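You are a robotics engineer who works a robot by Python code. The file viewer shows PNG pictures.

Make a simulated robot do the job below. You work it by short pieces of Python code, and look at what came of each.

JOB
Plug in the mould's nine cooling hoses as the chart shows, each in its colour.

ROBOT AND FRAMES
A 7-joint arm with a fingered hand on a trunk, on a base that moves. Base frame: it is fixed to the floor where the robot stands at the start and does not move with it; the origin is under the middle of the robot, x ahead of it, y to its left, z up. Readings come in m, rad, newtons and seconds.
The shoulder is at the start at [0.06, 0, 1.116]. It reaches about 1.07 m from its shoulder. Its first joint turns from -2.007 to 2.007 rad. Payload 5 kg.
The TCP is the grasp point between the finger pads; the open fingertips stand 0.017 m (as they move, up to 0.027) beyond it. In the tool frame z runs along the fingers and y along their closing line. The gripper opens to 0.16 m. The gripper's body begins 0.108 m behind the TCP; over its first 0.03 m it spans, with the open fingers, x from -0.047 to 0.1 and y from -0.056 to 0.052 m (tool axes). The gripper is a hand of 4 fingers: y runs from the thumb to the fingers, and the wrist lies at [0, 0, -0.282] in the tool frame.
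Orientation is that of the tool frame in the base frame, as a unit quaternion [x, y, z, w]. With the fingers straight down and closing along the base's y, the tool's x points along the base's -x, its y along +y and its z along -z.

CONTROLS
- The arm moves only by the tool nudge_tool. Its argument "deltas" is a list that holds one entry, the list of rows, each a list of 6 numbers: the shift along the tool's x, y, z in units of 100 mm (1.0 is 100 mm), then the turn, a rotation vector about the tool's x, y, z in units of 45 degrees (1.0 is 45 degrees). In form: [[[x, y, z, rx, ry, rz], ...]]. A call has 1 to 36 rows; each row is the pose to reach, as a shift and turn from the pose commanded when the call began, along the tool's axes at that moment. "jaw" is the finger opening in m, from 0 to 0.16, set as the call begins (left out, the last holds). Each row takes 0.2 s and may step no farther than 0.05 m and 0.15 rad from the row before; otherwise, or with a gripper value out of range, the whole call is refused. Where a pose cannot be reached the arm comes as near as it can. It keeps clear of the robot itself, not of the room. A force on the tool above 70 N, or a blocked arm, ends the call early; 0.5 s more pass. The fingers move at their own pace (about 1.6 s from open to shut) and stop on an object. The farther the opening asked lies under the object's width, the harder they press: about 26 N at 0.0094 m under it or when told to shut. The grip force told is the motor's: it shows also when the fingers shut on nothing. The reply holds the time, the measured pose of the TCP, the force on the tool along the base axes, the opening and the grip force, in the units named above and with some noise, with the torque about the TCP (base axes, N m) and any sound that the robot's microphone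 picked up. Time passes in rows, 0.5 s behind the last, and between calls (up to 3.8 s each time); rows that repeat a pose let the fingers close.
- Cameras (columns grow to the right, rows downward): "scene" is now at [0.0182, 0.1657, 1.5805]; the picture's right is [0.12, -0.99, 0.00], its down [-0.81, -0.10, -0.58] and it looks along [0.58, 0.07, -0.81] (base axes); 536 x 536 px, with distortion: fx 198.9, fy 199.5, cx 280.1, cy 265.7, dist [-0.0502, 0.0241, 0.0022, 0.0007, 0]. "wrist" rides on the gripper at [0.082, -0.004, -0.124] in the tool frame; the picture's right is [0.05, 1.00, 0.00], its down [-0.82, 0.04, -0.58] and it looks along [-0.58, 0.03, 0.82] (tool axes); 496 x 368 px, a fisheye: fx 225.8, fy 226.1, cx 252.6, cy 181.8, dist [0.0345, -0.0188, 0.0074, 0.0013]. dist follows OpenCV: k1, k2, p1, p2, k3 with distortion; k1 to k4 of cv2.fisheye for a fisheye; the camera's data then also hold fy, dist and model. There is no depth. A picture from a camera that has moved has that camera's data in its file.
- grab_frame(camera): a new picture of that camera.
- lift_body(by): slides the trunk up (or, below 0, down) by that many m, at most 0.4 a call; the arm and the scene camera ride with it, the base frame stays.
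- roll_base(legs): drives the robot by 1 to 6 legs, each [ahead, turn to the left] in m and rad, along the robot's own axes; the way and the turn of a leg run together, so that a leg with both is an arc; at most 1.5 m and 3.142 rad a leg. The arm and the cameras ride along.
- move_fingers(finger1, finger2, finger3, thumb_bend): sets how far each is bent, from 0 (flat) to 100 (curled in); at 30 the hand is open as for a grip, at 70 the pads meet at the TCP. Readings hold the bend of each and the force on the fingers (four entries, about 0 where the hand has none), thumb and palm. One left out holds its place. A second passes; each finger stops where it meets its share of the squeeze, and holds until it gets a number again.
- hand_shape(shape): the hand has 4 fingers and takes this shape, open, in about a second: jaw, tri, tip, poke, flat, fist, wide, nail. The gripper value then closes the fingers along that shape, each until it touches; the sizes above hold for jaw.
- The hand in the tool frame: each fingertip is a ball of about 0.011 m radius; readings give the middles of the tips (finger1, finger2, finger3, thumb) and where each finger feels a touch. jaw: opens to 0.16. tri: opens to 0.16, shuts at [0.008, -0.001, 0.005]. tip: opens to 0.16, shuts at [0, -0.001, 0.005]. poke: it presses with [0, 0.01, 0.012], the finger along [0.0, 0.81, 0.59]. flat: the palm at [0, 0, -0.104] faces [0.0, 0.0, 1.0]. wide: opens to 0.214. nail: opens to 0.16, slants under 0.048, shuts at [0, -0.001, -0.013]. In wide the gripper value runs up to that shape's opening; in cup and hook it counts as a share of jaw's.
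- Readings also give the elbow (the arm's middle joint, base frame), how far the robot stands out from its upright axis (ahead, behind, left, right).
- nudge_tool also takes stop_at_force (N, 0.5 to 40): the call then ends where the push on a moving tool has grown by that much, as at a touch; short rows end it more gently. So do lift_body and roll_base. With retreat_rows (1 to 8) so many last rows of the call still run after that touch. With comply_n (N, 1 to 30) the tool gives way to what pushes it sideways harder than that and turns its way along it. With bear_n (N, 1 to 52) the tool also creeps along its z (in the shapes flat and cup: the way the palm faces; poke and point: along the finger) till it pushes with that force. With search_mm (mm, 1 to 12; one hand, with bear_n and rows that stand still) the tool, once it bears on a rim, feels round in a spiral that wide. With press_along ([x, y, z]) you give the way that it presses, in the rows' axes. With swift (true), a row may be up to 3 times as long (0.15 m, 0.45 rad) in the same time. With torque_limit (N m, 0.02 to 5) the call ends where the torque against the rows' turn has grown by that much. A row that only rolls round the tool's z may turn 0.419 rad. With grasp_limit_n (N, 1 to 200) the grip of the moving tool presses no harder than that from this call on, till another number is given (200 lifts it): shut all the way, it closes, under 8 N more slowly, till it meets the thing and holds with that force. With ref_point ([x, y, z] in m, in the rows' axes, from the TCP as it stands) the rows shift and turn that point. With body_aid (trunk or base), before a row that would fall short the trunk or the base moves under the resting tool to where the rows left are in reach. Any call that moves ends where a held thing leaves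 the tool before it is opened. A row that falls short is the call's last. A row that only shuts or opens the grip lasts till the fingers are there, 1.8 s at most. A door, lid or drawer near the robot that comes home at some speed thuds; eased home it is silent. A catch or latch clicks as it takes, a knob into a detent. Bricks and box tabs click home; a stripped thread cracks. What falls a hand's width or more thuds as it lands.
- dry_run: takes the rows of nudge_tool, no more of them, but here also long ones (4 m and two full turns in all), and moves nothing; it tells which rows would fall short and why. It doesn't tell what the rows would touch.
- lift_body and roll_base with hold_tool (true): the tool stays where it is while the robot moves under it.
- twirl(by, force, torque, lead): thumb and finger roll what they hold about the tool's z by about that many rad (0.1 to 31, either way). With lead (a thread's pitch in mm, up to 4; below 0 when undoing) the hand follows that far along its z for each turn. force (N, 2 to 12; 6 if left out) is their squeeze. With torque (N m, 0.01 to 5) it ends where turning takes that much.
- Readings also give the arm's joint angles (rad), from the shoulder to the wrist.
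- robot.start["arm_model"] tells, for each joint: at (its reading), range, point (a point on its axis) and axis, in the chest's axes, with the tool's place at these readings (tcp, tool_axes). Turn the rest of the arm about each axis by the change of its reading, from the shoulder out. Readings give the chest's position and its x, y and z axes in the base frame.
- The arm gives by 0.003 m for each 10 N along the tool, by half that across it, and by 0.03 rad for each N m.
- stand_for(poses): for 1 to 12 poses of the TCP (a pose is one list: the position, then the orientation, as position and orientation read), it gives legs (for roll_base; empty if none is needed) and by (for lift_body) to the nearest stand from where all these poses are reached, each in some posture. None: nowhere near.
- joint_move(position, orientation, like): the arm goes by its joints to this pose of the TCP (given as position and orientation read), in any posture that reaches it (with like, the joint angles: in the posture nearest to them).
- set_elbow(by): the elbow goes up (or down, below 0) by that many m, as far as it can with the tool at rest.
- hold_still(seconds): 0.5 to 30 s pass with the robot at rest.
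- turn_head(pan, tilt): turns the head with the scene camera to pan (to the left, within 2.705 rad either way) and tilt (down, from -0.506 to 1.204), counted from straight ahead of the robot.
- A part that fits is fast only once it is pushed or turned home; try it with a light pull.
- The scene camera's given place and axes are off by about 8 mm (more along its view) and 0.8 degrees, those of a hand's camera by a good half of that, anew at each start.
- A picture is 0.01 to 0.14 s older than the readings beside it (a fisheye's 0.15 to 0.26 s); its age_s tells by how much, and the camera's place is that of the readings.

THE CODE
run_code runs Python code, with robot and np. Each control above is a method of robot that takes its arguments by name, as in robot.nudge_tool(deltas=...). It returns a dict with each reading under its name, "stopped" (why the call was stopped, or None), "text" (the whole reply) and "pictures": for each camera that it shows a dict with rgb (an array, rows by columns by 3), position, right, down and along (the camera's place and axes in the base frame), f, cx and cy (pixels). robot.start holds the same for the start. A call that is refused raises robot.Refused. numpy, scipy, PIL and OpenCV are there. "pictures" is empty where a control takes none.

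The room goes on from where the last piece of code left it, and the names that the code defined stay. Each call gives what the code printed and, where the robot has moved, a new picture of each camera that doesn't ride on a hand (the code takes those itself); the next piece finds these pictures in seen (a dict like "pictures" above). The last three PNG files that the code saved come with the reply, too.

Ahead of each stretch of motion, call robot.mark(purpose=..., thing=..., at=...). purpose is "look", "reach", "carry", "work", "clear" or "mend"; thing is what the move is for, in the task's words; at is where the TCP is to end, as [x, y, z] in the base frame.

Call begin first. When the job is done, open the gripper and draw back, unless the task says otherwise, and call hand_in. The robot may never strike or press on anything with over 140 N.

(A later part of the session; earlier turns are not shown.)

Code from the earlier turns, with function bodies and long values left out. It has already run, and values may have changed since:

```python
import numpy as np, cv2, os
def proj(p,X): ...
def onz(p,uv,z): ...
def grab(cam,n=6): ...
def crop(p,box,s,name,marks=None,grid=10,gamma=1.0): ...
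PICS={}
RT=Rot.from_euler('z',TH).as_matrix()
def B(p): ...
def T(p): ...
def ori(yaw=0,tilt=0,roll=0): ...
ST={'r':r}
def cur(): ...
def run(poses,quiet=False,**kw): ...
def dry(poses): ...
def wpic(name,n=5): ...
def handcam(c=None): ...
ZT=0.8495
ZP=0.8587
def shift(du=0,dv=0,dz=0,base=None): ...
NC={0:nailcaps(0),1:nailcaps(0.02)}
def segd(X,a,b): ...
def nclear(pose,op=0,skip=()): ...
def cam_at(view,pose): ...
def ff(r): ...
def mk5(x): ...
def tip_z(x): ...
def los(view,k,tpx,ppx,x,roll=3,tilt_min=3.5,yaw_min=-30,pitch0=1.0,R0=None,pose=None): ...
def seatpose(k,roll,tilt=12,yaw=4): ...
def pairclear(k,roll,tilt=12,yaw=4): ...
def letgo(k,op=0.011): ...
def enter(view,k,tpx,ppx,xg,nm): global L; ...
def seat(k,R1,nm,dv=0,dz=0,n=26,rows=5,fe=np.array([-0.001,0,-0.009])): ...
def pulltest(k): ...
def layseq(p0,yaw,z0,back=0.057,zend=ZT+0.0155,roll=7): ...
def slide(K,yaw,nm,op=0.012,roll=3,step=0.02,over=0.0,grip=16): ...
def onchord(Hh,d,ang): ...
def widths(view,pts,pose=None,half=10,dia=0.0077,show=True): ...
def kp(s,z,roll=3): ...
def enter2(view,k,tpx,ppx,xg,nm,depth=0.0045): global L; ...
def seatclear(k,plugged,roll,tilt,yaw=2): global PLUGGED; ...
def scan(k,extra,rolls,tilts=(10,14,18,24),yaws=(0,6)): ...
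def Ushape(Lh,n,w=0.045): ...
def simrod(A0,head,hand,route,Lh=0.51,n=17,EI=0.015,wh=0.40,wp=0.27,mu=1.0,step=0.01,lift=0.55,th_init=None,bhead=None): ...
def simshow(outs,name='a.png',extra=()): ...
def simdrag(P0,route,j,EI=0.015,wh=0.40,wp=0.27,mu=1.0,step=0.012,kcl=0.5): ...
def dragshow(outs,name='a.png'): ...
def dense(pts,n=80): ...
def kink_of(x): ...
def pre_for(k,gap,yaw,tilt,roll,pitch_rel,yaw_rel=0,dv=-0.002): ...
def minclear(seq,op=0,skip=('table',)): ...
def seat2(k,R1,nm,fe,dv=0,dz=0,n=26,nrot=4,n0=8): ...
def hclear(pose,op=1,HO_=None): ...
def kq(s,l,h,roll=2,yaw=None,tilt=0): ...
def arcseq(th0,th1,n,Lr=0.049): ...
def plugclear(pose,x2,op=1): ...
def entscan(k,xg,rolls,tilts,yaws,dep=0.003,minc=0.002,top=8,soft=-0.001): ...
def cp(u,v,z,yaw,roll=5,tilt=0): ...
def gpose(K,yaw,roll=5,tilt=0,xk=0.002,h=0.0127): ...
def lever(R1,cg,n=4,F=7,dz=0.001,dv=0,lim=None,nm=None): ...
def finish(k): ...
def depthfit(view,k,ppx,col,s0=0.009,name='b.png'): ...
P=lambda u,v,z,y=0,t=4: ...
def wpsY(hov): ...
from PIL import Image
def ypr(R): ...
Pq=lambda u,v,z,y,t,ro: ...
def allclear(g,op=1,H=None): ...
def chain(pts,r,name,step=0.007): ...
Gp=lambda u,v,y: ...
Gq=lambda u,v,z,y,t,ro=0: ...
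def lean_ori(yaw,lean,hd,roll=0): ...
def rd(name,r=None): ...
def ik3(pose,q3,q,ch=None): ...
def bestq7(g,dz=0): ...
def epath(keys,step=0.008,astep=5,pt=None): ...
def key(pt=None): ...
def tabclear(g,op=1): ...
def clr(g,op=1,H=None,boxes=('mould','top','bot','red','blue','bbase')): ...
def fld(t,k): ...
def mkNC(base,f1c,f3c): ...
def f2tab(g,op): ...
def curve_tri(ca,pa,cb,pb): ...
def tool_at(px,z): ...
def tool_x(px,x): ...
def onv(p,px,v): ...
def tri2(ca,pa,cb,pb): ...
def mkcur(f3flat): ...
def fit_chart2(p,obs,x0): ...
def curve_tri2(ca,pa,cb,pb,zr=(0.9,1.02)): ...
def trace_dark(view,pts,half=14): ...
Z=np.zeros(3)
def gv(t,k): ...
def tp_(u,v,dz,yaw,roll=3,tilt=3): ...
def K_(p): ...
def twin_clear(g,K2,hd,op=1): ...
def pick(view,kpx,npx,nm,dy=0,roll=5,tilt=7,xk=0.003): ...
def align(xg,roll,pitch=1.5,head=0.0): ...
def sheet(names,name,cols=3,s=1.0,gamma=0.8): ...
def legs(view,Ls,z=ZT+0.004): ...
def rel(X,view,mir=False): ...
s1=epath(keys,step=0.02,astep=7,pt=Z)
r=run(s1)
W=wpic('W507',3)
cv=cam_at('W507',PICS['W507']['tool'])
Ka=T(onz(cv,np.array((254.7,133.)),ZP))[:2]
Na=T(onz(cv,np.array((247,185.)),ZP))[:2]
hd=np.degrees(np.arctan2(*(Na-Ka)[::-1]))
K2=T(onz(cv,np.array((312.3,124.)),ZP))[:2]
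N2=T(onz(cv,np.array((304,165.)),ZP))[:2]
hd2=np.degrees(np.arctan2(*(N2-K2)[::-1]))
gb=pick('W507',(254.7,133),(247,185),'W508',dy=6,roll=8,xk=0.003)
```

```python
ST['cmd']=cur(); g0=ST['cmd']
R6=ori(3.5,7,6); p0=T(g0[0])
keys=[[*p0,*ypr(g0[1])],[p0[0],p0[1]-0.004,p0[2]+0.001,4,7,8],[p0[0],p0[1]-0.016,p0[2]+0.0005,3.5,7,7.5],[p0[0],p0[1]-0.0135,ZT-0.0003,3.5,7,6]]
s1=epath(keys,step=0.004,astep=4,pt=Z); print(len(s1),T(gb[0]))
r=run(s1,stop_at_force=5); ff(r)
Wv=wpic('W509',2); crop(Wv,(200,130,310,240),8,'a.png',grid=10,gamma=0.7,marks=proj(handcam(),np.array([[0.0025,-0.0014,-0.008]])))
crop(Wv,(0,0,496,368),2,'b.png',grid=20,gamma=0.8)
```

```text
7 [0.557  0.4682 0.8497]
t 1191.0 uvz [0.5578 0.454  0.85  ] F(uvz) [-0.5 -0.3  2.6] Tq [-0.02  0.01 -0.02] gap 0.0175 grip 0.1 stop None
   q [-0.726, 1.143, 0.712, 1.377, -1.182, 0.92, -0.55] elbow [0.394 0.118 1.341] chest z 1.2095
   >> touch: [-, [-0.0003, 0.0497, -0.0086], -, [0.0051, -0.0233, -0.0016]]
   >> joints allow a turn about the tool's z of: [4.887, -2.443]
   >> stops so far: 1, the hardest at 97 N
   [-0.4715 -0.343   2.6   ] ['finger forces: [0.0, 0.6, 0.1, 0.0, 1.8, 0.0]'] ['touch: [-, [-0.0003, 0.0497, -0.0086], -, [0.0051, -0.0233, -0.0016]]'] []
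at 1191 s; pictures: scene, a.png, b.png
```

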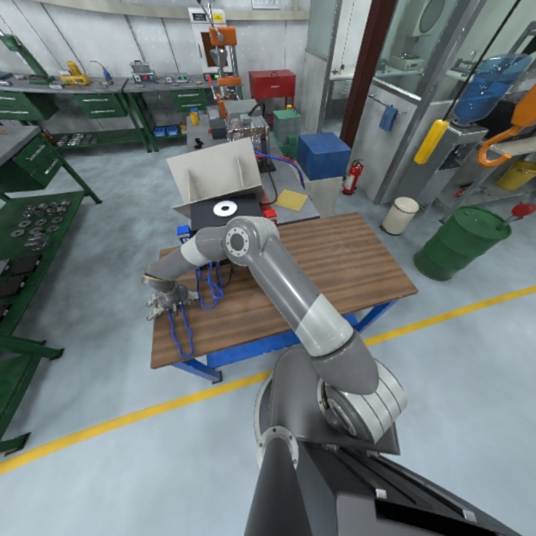

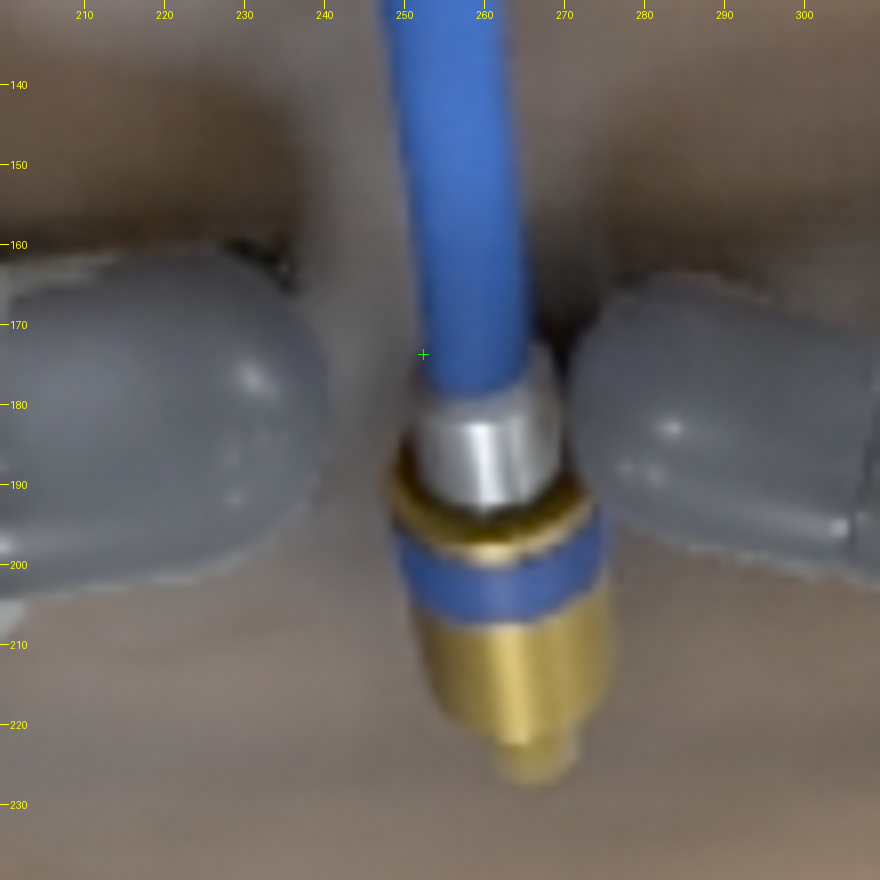

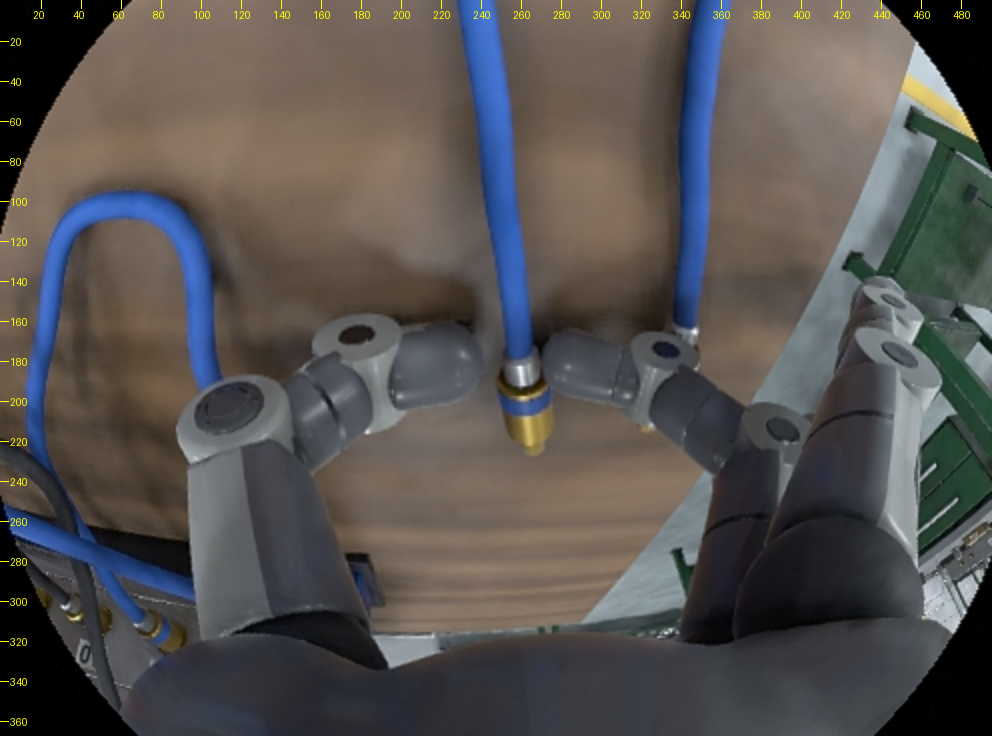

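```python
ST['cmd']=cur(); p0=T(cur()[0])
g=(B(p0+np.array([0.0006,0.0015,0.0004])),ori(10.5,7,6))
r=run([g,g,g],jaw=0,grasp_limit_n=18); ff(r)
Wv=wpic('W510',2); crop(Wv,(200,130,310,240),8,'a.png',grid=10,gamma=0.7,marks=proj(handcam(),np.array([[0.0025,-0.0014,-0.008]])))
```

```text
t 1192.1 uvz [0.5608 0.4555 0.8505] F(uvz) [-0.6 -0.2  0.3] Tq [ 0.01  0.03 -0.01] gap 0.0067 grip 10.7 stop None
   q [-0.714, 1.159, 0.733, 1.361, -1.18, 0.937, -0.698] elbow [0.395 0.114 1.336] chest z 1.2094
   >> touch: [-, [-0.0008, 0.0035, -0.01], -, [-0.0002, -0.0068, -0.0111]]
   >> joints allow a turn about the tool's z of: [5.061, -2.269]
   >> stops so far: 1, the hardest at 97 N
   [0.6    1.1576 0.1   ] ['finger forces: [0.0, 8.7, 0.1, 0.0, 9.0, 0.0]'] ['touch: [-, [-0.0008, 0.0035, -0.01], -, [-0.0002, -0.0068, -0.0111]]'] []
at 1192 s; pictures: scene, a.png
```

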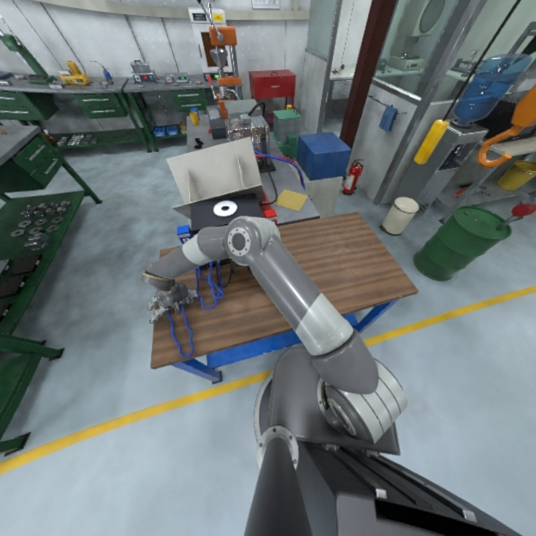

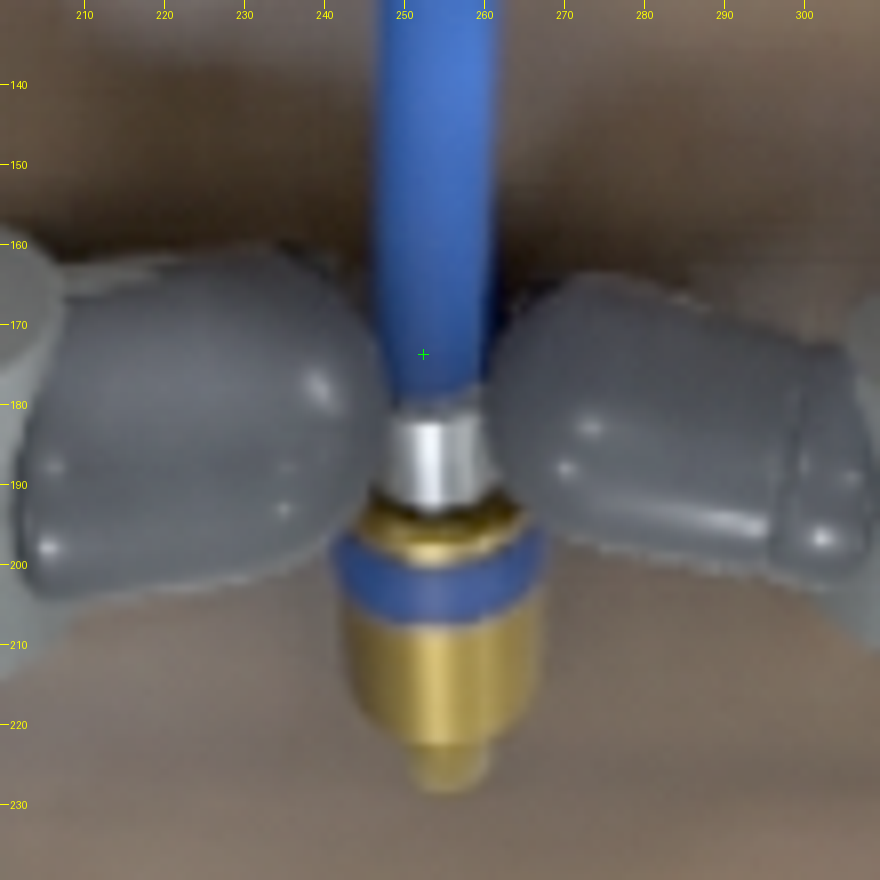

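```python
ST['cmd']=cur(); k0=key(Z)
gp=pre_for('A',0.018,-2,8,2,6,3); kp=[*T(gp[0]),*ypr(gp[1])]; print(np.round(kp,3))
keys=[k0,[0.561,0.455,0.88,10,7,6],[0.575,0.447,0.96,8,8,5],[0.61,0.41,1.02,3,8,3],[0.645,0.368,1.03,-1,8,2],kp]
s1=epath(keys,step=0.014,astep=5,pt=Z)
d_=dry(s1)['text']; print(len(s1),d_[:100]); cl=[(list(nclear(g,0).items())[0]) for g in s1[4:]]; print(min(cl,key=lambda x:x[1][0]))
if d_.startswith('every'):
    robot.mark(purpose='carry',thing='blue hose plug to port A',at=[float(x) for x in gp[0]])
    r=run(s1,jaw=0,grasp_limit_n=15); ff(r)
    W=wpic('W511',3); crop(W,(0,0,496,368),2,'b.png',grid=20,gamma=0.8); crop(W,(215,165,295,265),9,'a.png',grid=5,gamma=0.6)
```

```text
[ 0.665  0.358  1.025 -2.     8.     2.   ]
21 every row is in reach
fingertips at the last pose, as now bent (base frame): [[0.398, 0.689, 1.034],
('hoseB', (0.0277, 'th2'))
   (ended 0.0992 m, 0.123 rad off the last row)
t 1195.3 uvz [0.5963 0.4242 0.9988] F(uvz) [-0.1  0.3 -0.2] Tq [-0.02 -0.01 -0.02] gap 0.0003 grip 14.8 stop stopped in row 14: the held thing left the tool; the commanded pose is now the measured one
   q [-0.648, 0.944, 0.785, 1.332, -1.112, 1.192, -0.824] elbow [0.371 0.083 1.414] chest z 1.2099
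   >> joints allow a turn about the tool's z of: [5.236, -2.094]
   >> heard: thud
   >> stops so far: 1, the hardest at 97 N
   >> stopped in row 14: the held thing left the tool; the commanded pose is now the measured one
   [-0.106   0.2622 -0.2   ] ['finger forces: [0.0, 0.0, 0.1, 0.1, 0.0, 0.0]'] [] ['heard: thud']
at 1197 s; pictures: scene, b.png, a.png
```

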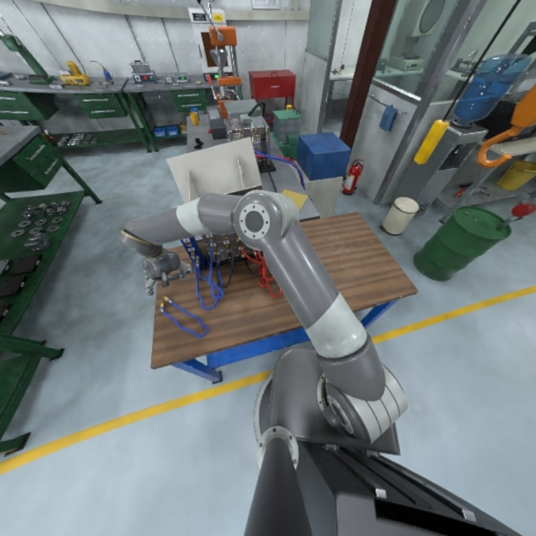

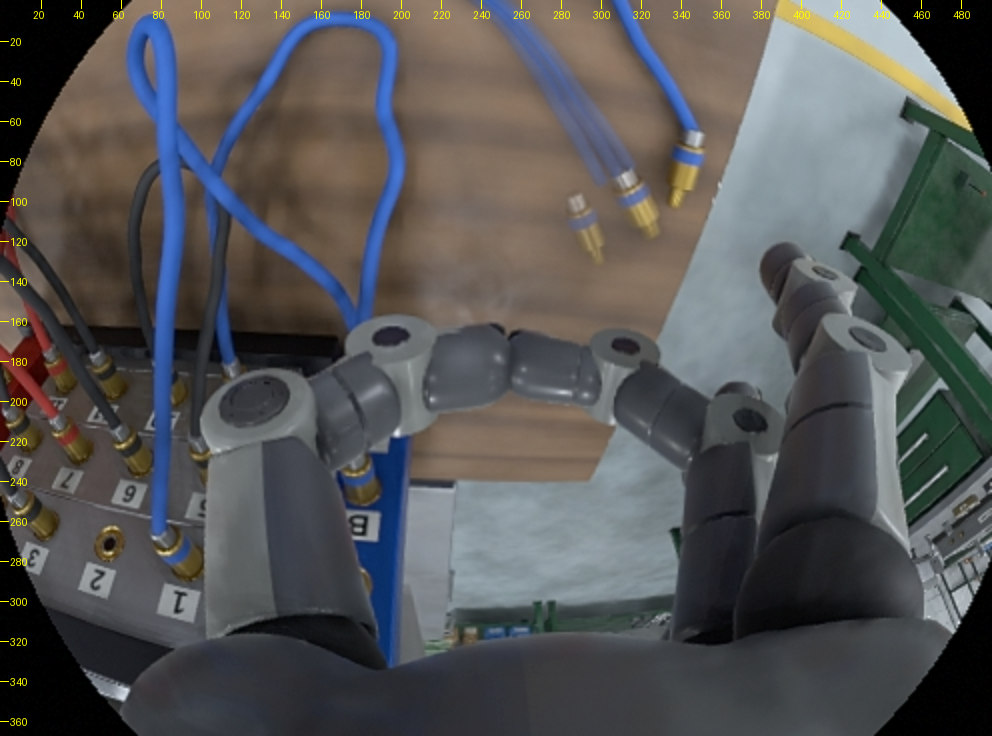

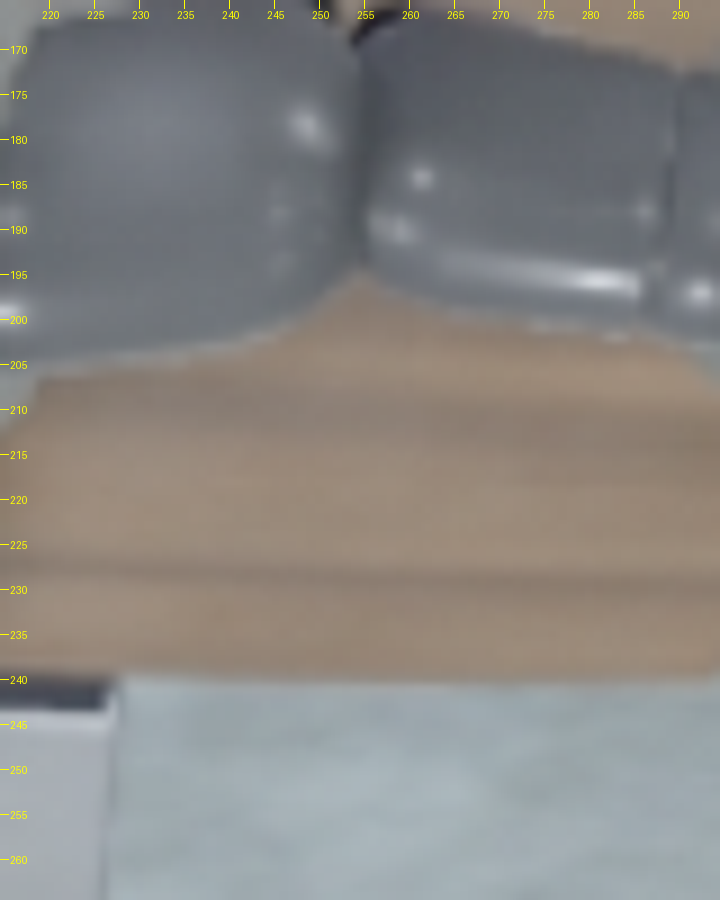

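```python
W=wpic('W512',3); crop(W,(0,0,496,368),2,'b.png',grid=20,gamma=0.8); crop(W,(240,0,400,140),6,'a.png',grid=10,gamma=0.7)
S=grab('scene',5); PICS['S512']=S; crop(S,(140,260,240,360),9,'c.png',grid=10,gamma=0.8)
```

```text
at 1197 s; pictures: b.png, a.png, c.png
```

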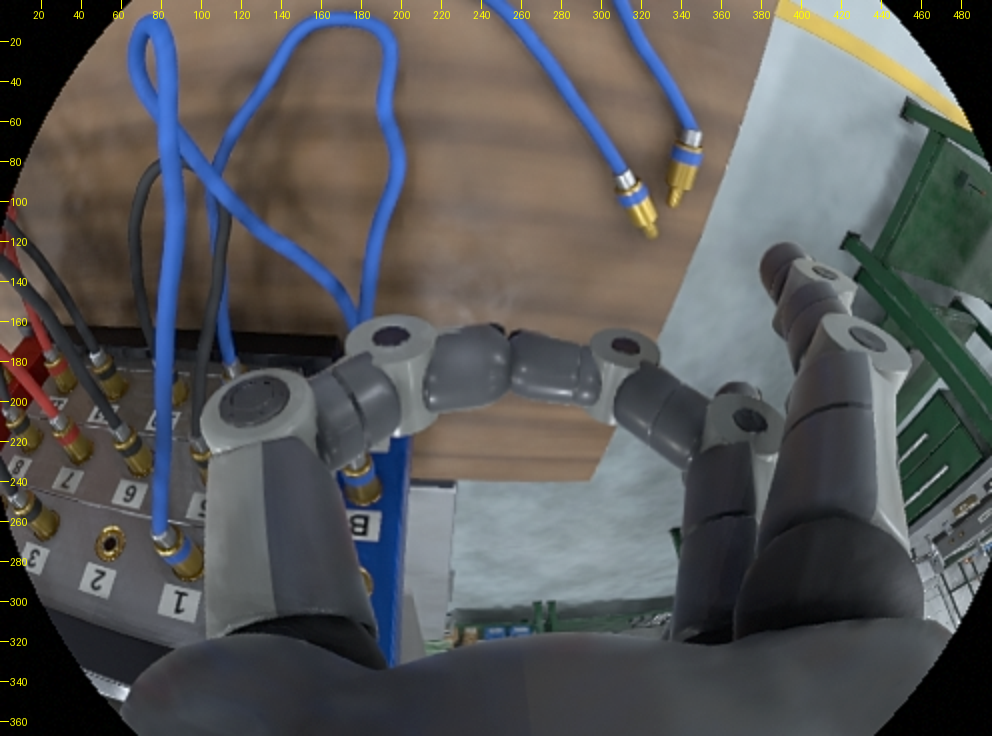

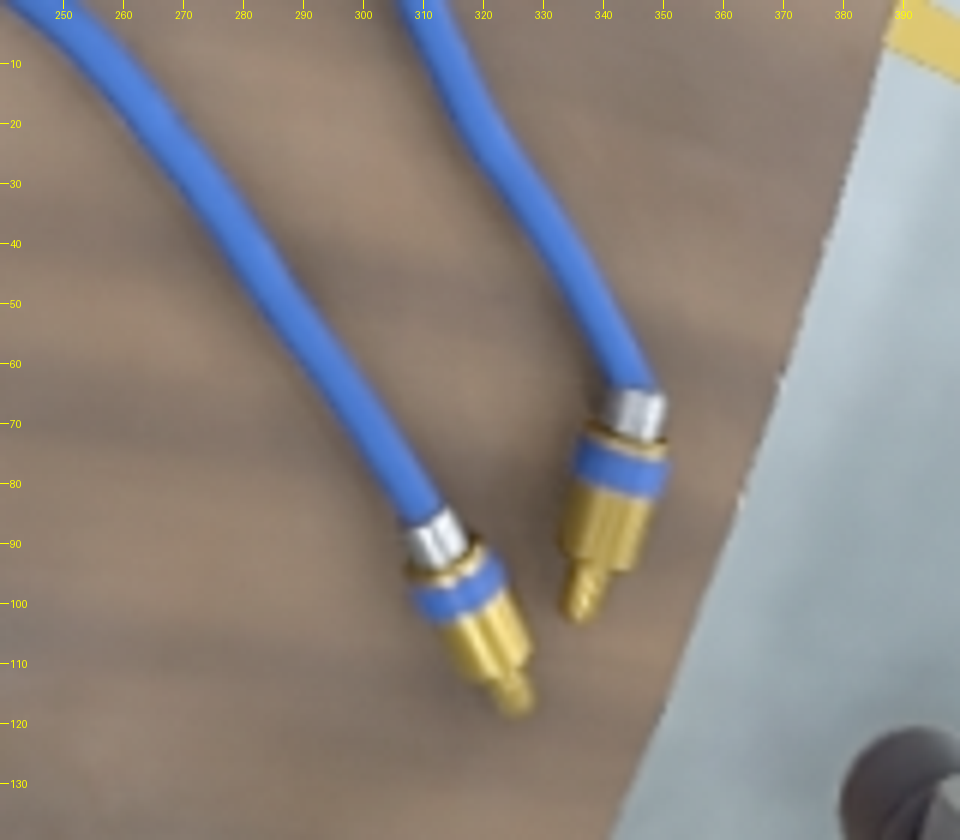

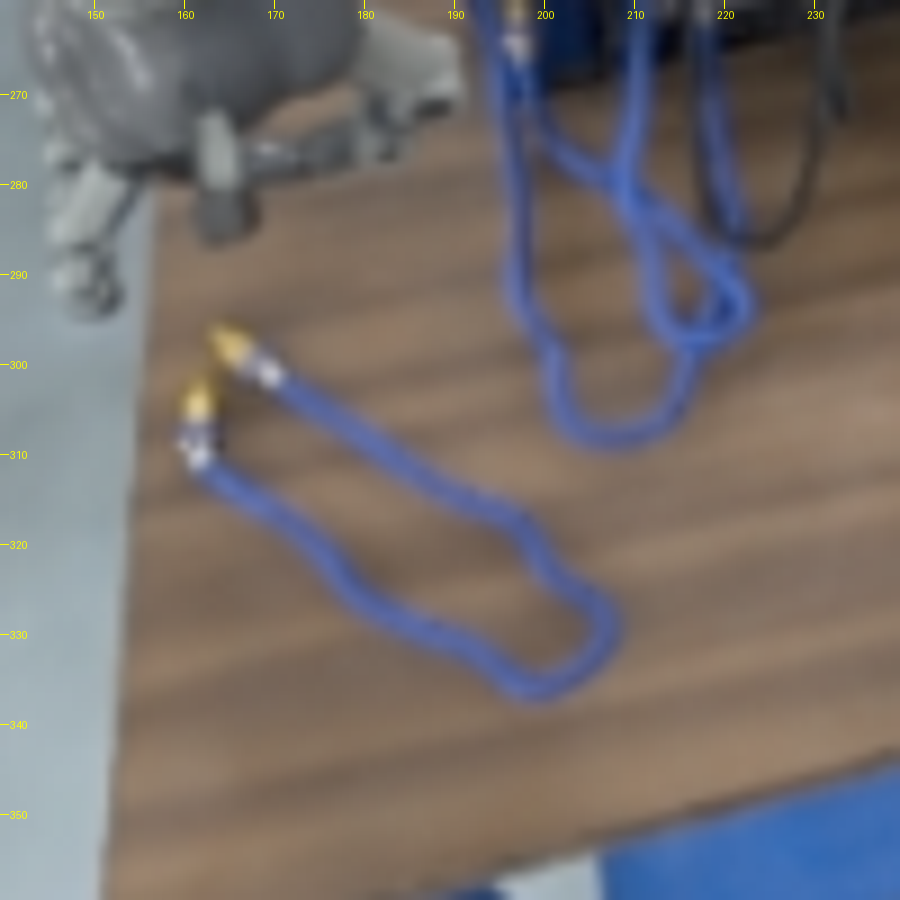

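```python
cv=cam_at('W512',PICS['W512']['tool'])
def kn(cv,k,n):
    K=T(onz(cv,np.array(k,float),ZP))[:2]; N=T(onz(cv,np.array(n,float),ZP))[:2]; return K,np.degrees(np.arctan2(*(N-K)[::-1])),np.linalg.norm(N-K)
KB,hB,lB=kn(cv,(310.5,84.5),(326,117)); KA,hA,lA=kn(cv,(346,63),(336,101.5)); print(KB,hB,lB,KA,hA,lA)
print([T(onz(cv,np.array(p,float),ZT))[:2].round(3) for p in [(387,5),(370,63),(355,108),(341,139)]])
LA=legs('W512',[[(346,63),(333,40),(318,18),(308,0)]])[0]; LB=legs('W512',[[(310,85),(290,55),(270,28),(255,8),(245,0)]])[0]; print(LA.round(3),LB.round(3))
def tw(g,K2,hd,Lh,op=1):
    o_=twin_clear(g,K2,hd,op); P1,R1,N1=NC[op]; X=(P1@g[1].T+g[0])@RT
    P3=np.c_[Lh,np.r_[ZP,[ZT+0.005]*(len(Lh)-1)]]; d=np.min([segd(X,a,b) for a,b in zip(P3[:-1],P3[1:])],0)-0.0037-R1
    o_['hose']=(round(float(d.min()),4),N1[d.argmin()]); return o_
for dy in (-10,0,10):
  for roll in (3,7):
    g=gpose(np.r_[KB,ZP],hB+dy,roll=roll,tilt=7,xk=0.003,h=0.0128); print('B',dy,roll,tw(g,KA,hA,LA))
for dy in (-10,0,10,20):
  for roll in (-2,3):
    g=gpose(np.r_[KA,ZP],hA+dy,roll=roll,tilt=7,xk=0.003,h=0.0128); print('A',dy,roll,tw(g,KB,hB,LB))
```

```text
[0.5766 0.498 ] 39.3724026712496 0.051300900879995 [0.5412 0.5345] 3.070210809295561 0.05130387556624123
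[array([0.456, 0.571]), array([0.534, 0.572]), array([0.6  , 0.573]), array([0.652, 0.57 ])]
[[0.542 0.537]
 [0.519 0.513]
 [0.498 0.49 ]
 [0.481 0.475]] [[0.579 0.499]
 [0.547 0.468]
 [0.52  0.441]
 [0.5   0.422]
 [0.493 0.411]]
B -10 3 {'fer': (-0.0061, 'f21'), 'body': (-0.0115, 'f20'), 'hose': (0.0011, 'f21'), 'table': (0.0008, 'th0')}
B -10 7 {'fer': (-0.0033, 'f21'), 'body': (-0.0087, 'f20'), 'hose': (0.0033, 'f21'), 'table': (-0.0015, 'th1')}
B 0 3 {'fer': (-0.008, 'f21'), 'body': (-0.0078, 'f20'), 'hose': (-0.0039, 'f21'), 'table': (0.0008, 'th0')}
B 0 7 {'fer': (-0.0047, 'f21'), 'body': (-0.006, 'f20'), 'hose': (-0.0008, 'f21'), 'table': (-0.0015, 'th1')}
B 10 3 {'fer': (-0.0065, 'f21'), 'body': (-0.0028, 'f20'), 'hose': (-0.0042, 'f21'), 'table': (0.0008, 'th0')}
B 10 7 {'fer': (-0.0035, 'f21'), 'body': (-0.0017, 'f20'), 'hose': (-0.001, 'f21'), 'table': (-0.0015, 'th1')}
A -10 -2 {'fer': (0.0231, 'th0'), 'body': (0.0302, 'th0'), 'hose': (0.008, 'th1'), 'table': (-0.0043, 'f10')}
A -10 3 {'fer': (0.0228, 'th0'), 'body': (0.03, 'th0'), 'hose': (0.0058, 'th1'), 'table': (0.0008, 'th0')}
A 0 -2 {'fer': (0.0178, 'th0'), 'body': (0.026, 'th0'), 'hose': (0.0031, 'th1'), 'table': (-0.0043, 'f10')}
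A 0 3 {'fer': (0.0173, 'th0'), 'body': (0.0258, 'th0'), 'hose': (0.0004, 'th1'), 'table': (0.0008, 'th0')}
A 10 -2 {'fer': (0.0112, 'th1'), 'body': (0.021, 'th0'), 'hose': (-0.0006, 'th1'), 'table': (-0.0043, 'f10')}
A 10 3 {'fer': (0.0103, 'th1'), 'body': (0.0206, 'th0'), 'hose': (-0.0038, 'th1'), 'table': (0.0008, 'th0')}
A 20 -2 {'fer': (0.0037, 'th1'), 'body': (0.0143, 'th1'), 'hose': (-0.0032, 'th1'), 'table': (-0.0043, 'f10')}
A 20 3 {'fer': (0.0023, 'th1'), 'body': (0.0135, 'th1'), 'hose': (-0.0068, 'th1'), 'table': (0.0008, 'th0')}
at 1197 s; pictures: none, as the robot has not moved
```

```python
ST['cmd']=cur()
gb=gpose(np.r_[KA,ZP],hA-2,roll=4,tilt=7,xk=0.003,h=0.0128); hov=shift(0,0,0.035,base=gb)
k0=key(Z); kh=[*T(hov[0]),*ypr(hov[1])]
s1=epath([k0,[0.565,0.49,0.96,3,7,4],kh],step=0.02,astep=7,pt=Z)
d_=dry(s1)['text']; print(len(s1),d_[:100])
robot.mark(purpose='mend',thing='plug of the last blue hose, gripped anew',at=[float(x) for x in gb[0]])
r=run(s1,jaw=0.017,grasp_limit_n=18); ff(r)
W=wpic('W513',3); crop(W,(0,0,496,368),2,'b.png',grid=20,gamma=0.8); crop(W,(150,80,310,220),6,'a.png',grid=10,gamma=0.7)
```

```text
11 every row is in reach
fingertips at the last pose, as now bent (base frame): [[0.226, 0.781, 0.883],
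t 1199.3 uvz [0.544  0.5367 0.8837] F(uvz) [-0.6  0.1  0.1] Tq [ 0.03 -0.    0.01] gap 0.017 grip 0.0 stop None
   q [-0.934, 1.196, 0.684, 1.094, -1.148, 1.143, -0.616] elbow [0.362 0.187 1.324] chest z 1.2099
   >> joints allow a turn about the tool's z of: [4.712, -2.443]
   >> stops so far: 1, the hardest at 97 N
   [-0.6304  0.0503  0.1   ] ['finger forces: [0.1, 0.1, 0.0, 0.0, 0.0, 0.0]'] [] []
at 1199 s; pictures: scene, b.png, a.png
```

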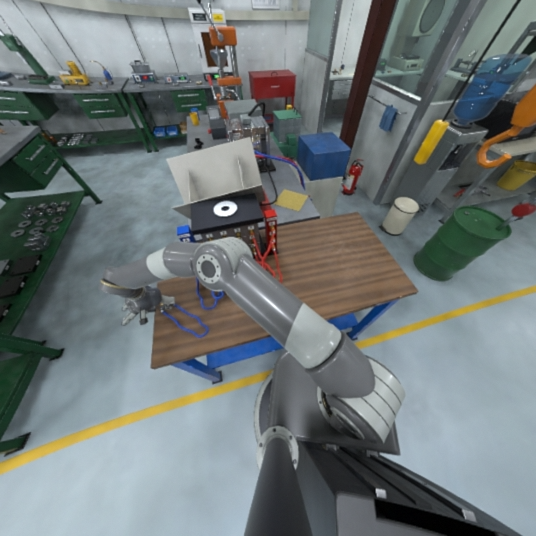

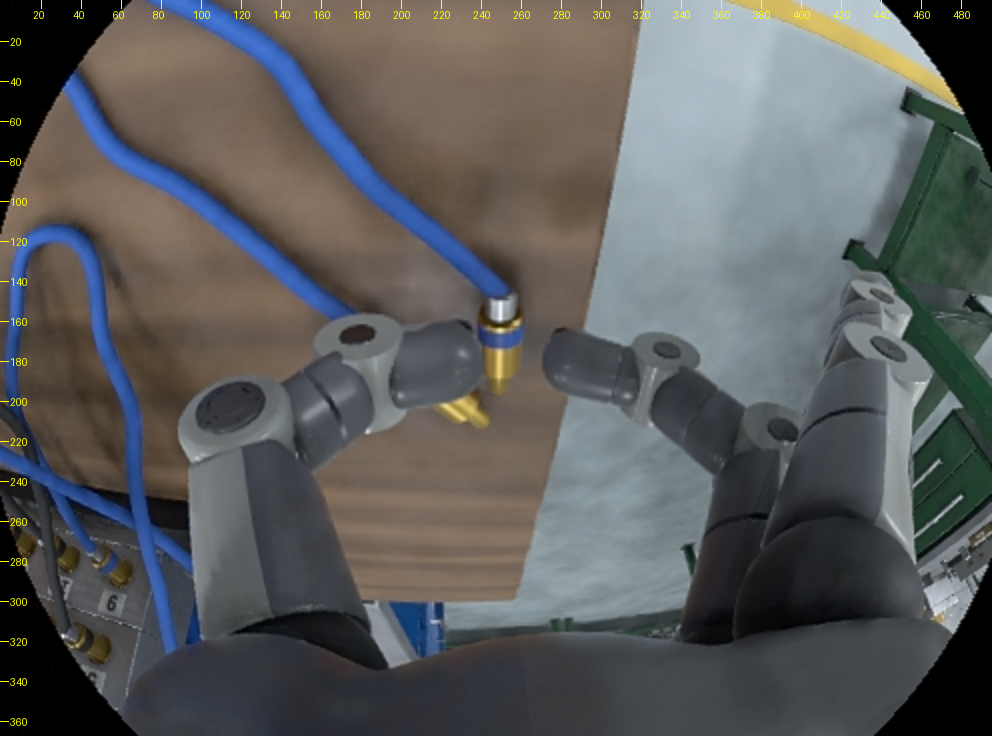

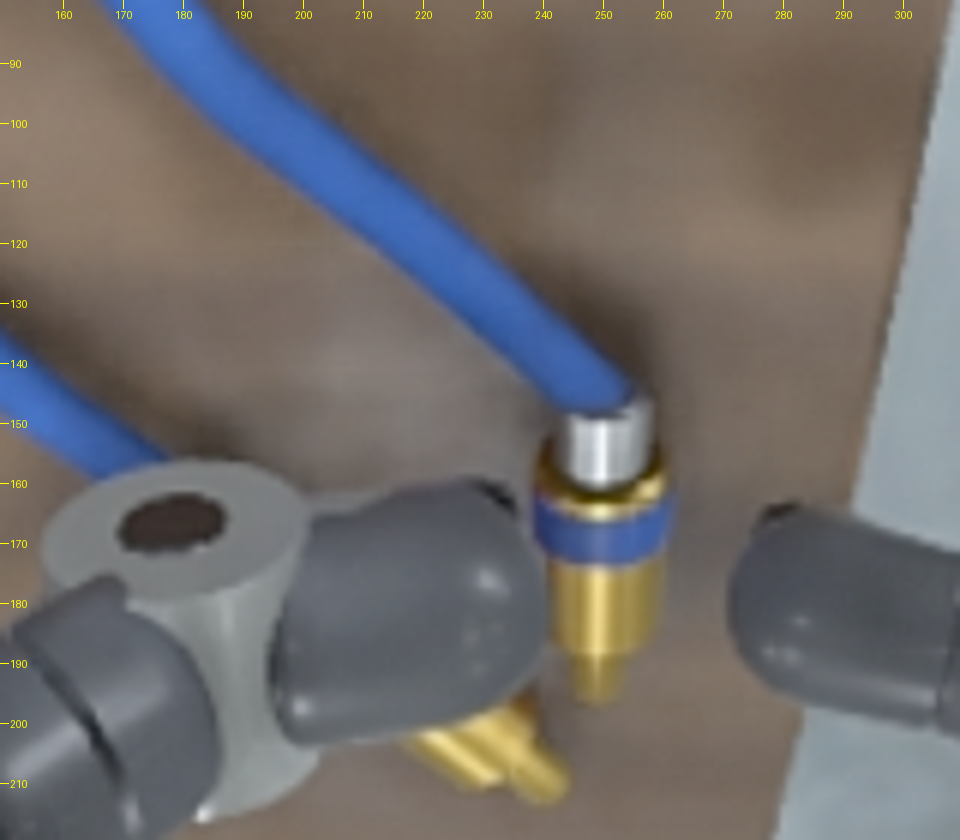

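```python
gb=pick('W513',(250.5,145.5),(249,195.5),'W514',dy=0,roll=4,xk=0.0035)
ims=[crop(PICS[k],(225,150,285,235),7,None,grid=10,gamma=0.7,marks=proj(handcam(),np.array([[0.0025,-0.0014,-0.008]]))) for k in ('W426','W427','W514')]
out=Image.new('RGB',(420*3,595)); [out.paste(im,(420*i,0)) for i,im in enumerate(ims)]; out.save('b.png')
```

```text
[0.541  0.5355] 1.5723073451105698 0.05240556525644442
t 1201.2 uvz [0.546  0.5377 0.8504] F(uvz) [ 0.4 -0.7  1.7] Tq [-0.02  0.01 -0.01] gap 0.0173 grip 0.1 stop None
   q [-0.93, 1.262, 0.698, 1.073, -1.19, 1.1, -0.592] elbow [0.369 0.188 1.301] chest z 1.211
   >> touch: [-, -, -, [0.0014, -0.0195, -0.004]]
   >> joints allow a turn about the tool's z of: [4.538, -2.443]
   >> stops so far: 1, the hardest at 97 N
   [ 0.449  -0.7338  1.7   ] ['finger forces: [0.0, 0.0, 0.0, 0.0, 1.2, 0.0]'] ['touch: [-, -, -, [0.0014, -0.0195, -0.004]]'] []
at 1201 s; pictures: scene, a.png, b.png
```

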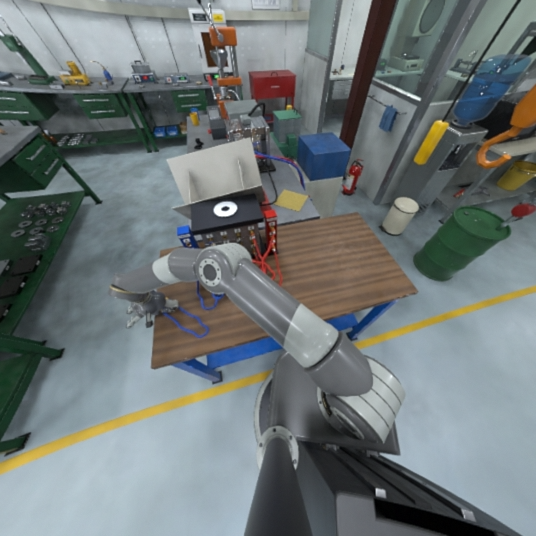

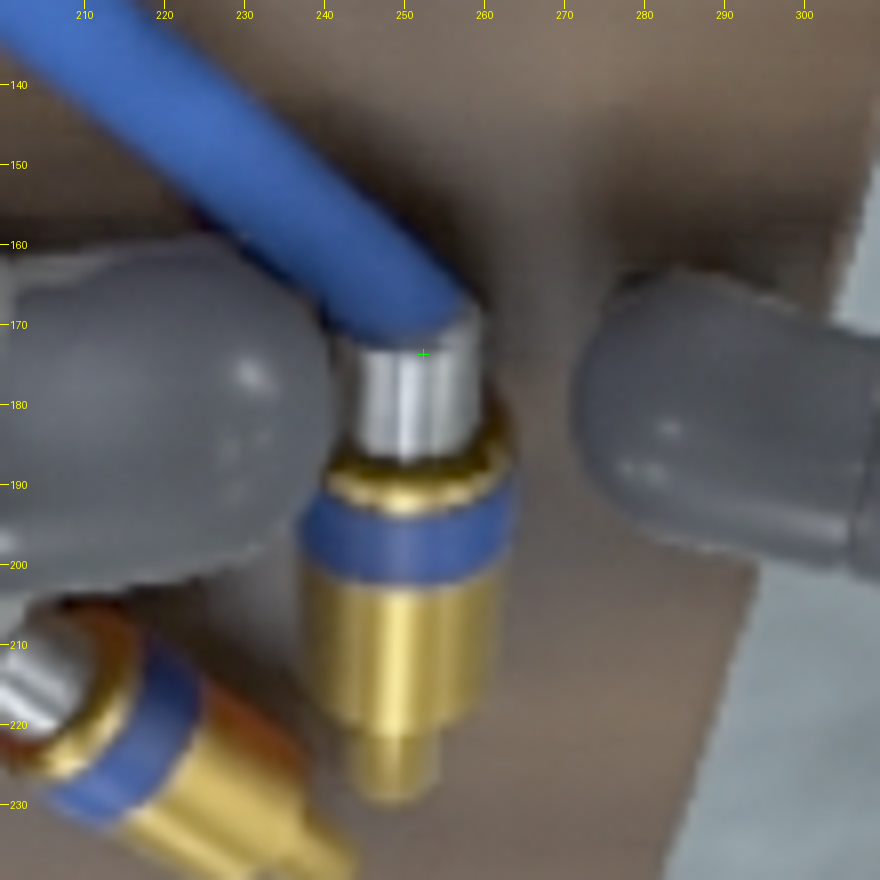

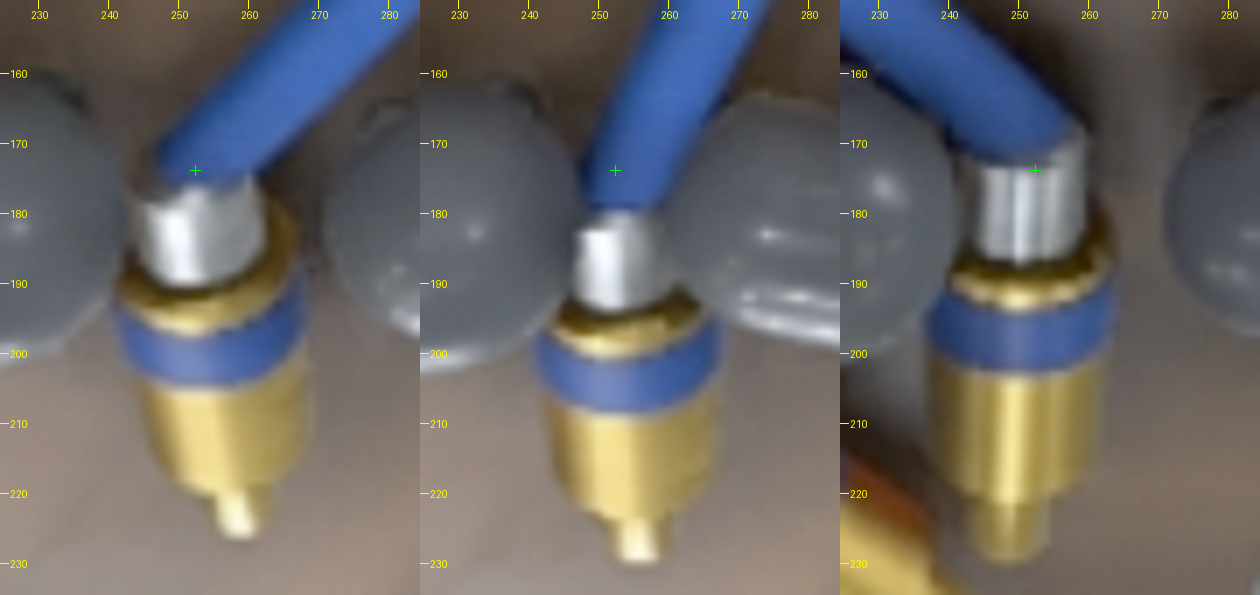

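```python
ST['cmd']=cur(); g=shift(-0.0003,-0.001,-0.0004)
r=run([g,g,g,g],jaw=0,grasp_limit_n=18); ff(r)
Wv=wpic('W515',2); crop(Wv,(200,130,310,240),8,'a.png',grid=10,gamma=0.7,marks=proj(handcam(),np.array([[0.0025,-0.0014,-0.008]])))
print(r['fingertips'])
```

```text
t 1202.5 uvz [0.5457 0.537  0.8496] F(uvz) [-0.4  0.   1.2] Tq [-0.01  0.06  0.01] gap 0.0061 grip 7.2 stop None
   q [-0.927, 1.258, 0.698, 1.084, -1.19, 1.094, -0.588] elbow [0.37  0.187 1.3  ] chest z 1.211
   >> touch: [-, [-0.0018, 0.005, -0.0084], -, [-0.0024, -0.0073, -0.0075]]
   >> joints allow a turn about the tool's z of: [4.538, -2.443]
   >> stops so far: 1, the hardest at 97 N
   [-0.145   0.1702  0.3   ] ['finger forces: [0.0, 10.2, 0.0, 0.0, 9.4, 0.1]'] ['touch: [-, [-0.0018, 0.005, -0.0084], -, [-0.0024, -0.0073, -0.0075]]'] []
[[0.0305, 0.1115, -0.0038], [0.0005, 0.0122, -0.0124], [-0.0297, 0.1108, -0.0043], [-0.0005, -0.0158, -0.0149]]
at 1202 s; pictures: scene, a.png
```

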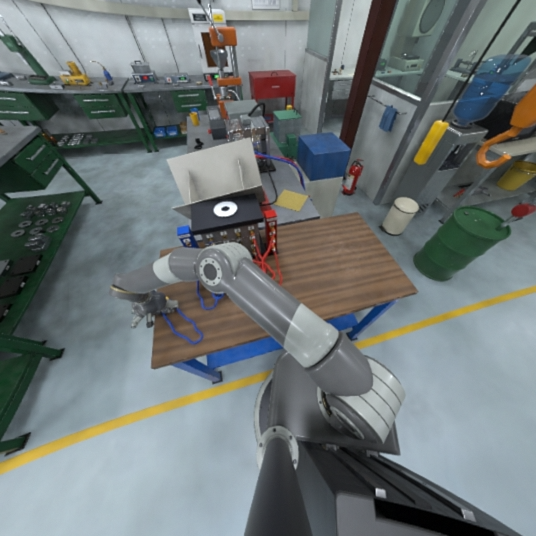

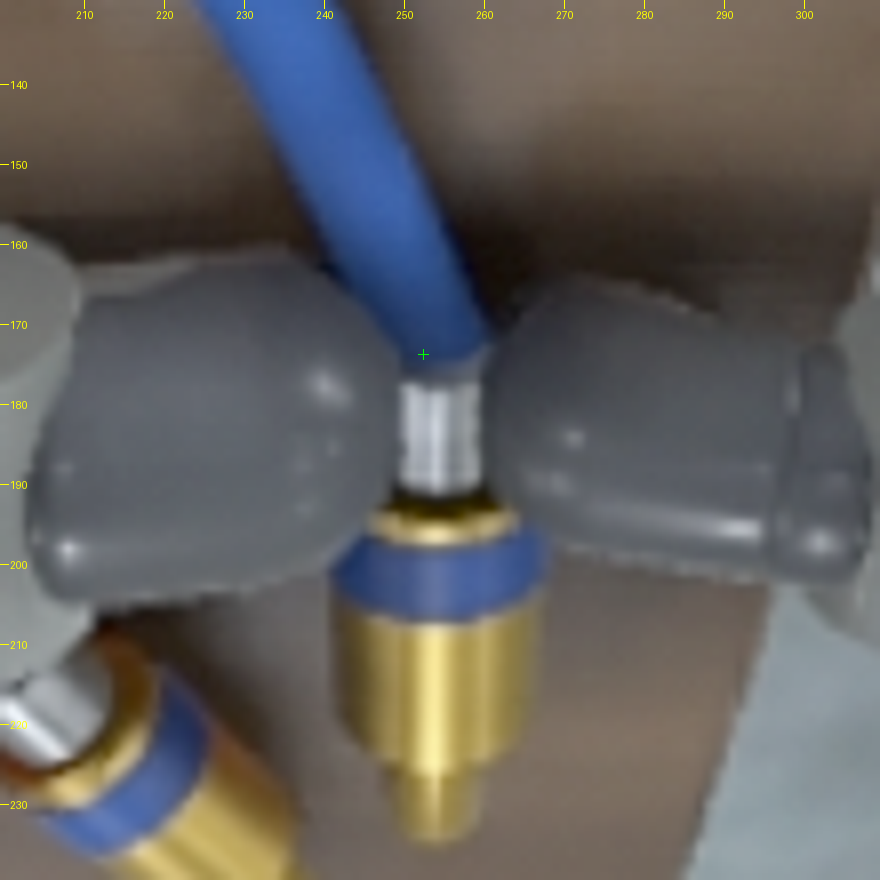

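```python
ST['cmd']=cur(); k0=key(Z)
s1=epath([k0,[k0[0],k0[1]-0.002,k0[2]+0.02,k0[3],7,4],[k0[0]+0.004,k0[1]-0.02,k0[2]+0.045,k0[3]+3,7,4]],step=0.009,astep=5,pt=Z)
robot.mark(purpose='carry',thing='blue hose plug to port A',at=[float(x) for x in gp[0]])
r=run(s1,jaw=0,grasp_limit_n=15); ff(r)
Wv=wpic('W516',2); crop(Wv,(200,130,310,240),8,'a.png',grid=10,gamma=0.7); crop(Wv,(0,0,496,368),2,'b.png',grid=20,gamma=0.8)
print(r['fingertips'])
```

```text
t 1204.5 uvz [0.5515 0.5164 0.8949] F(uvz) [ 0.6  0.3 -0.6] Tq [0.01 0.01 0.04] gap 0.0035 grip 6.6 stop None
   q [-0.873, 1.166, 0.717, 1.159, -1.168, 1.129, -0.672] elbow [0.372 0.17  1.336] chest z 1.211
   >> touch: [-, [-0.0023, 0.0041, -0.0048], -, [-0.0007, -0.0059, -0.0056]]
   >> joints allow a turn about the tool's z of: [4.712, -2.269]
   >> stops so far: 1, the hardest at 97 N
   [ 0.5636  0.304  -0.6   ] ['finger forces: [0.1, 5.0, 0.0, 0.0, 5.0, 0.0]'] ['touch: [-, [-0.0023, 0.0041, -0.0048], -, [-0.0007, -0.0059, -0.0056]]'] []
[[0.0295, 0.0959, 0.0038], [0.0006, 0.0127, -0.0117], [-0.0309, 0.0951, 0.0035], [0.0, -0.0148, -0.0139]]
at 1205 s; pictures: scene, a.png, b.png
```

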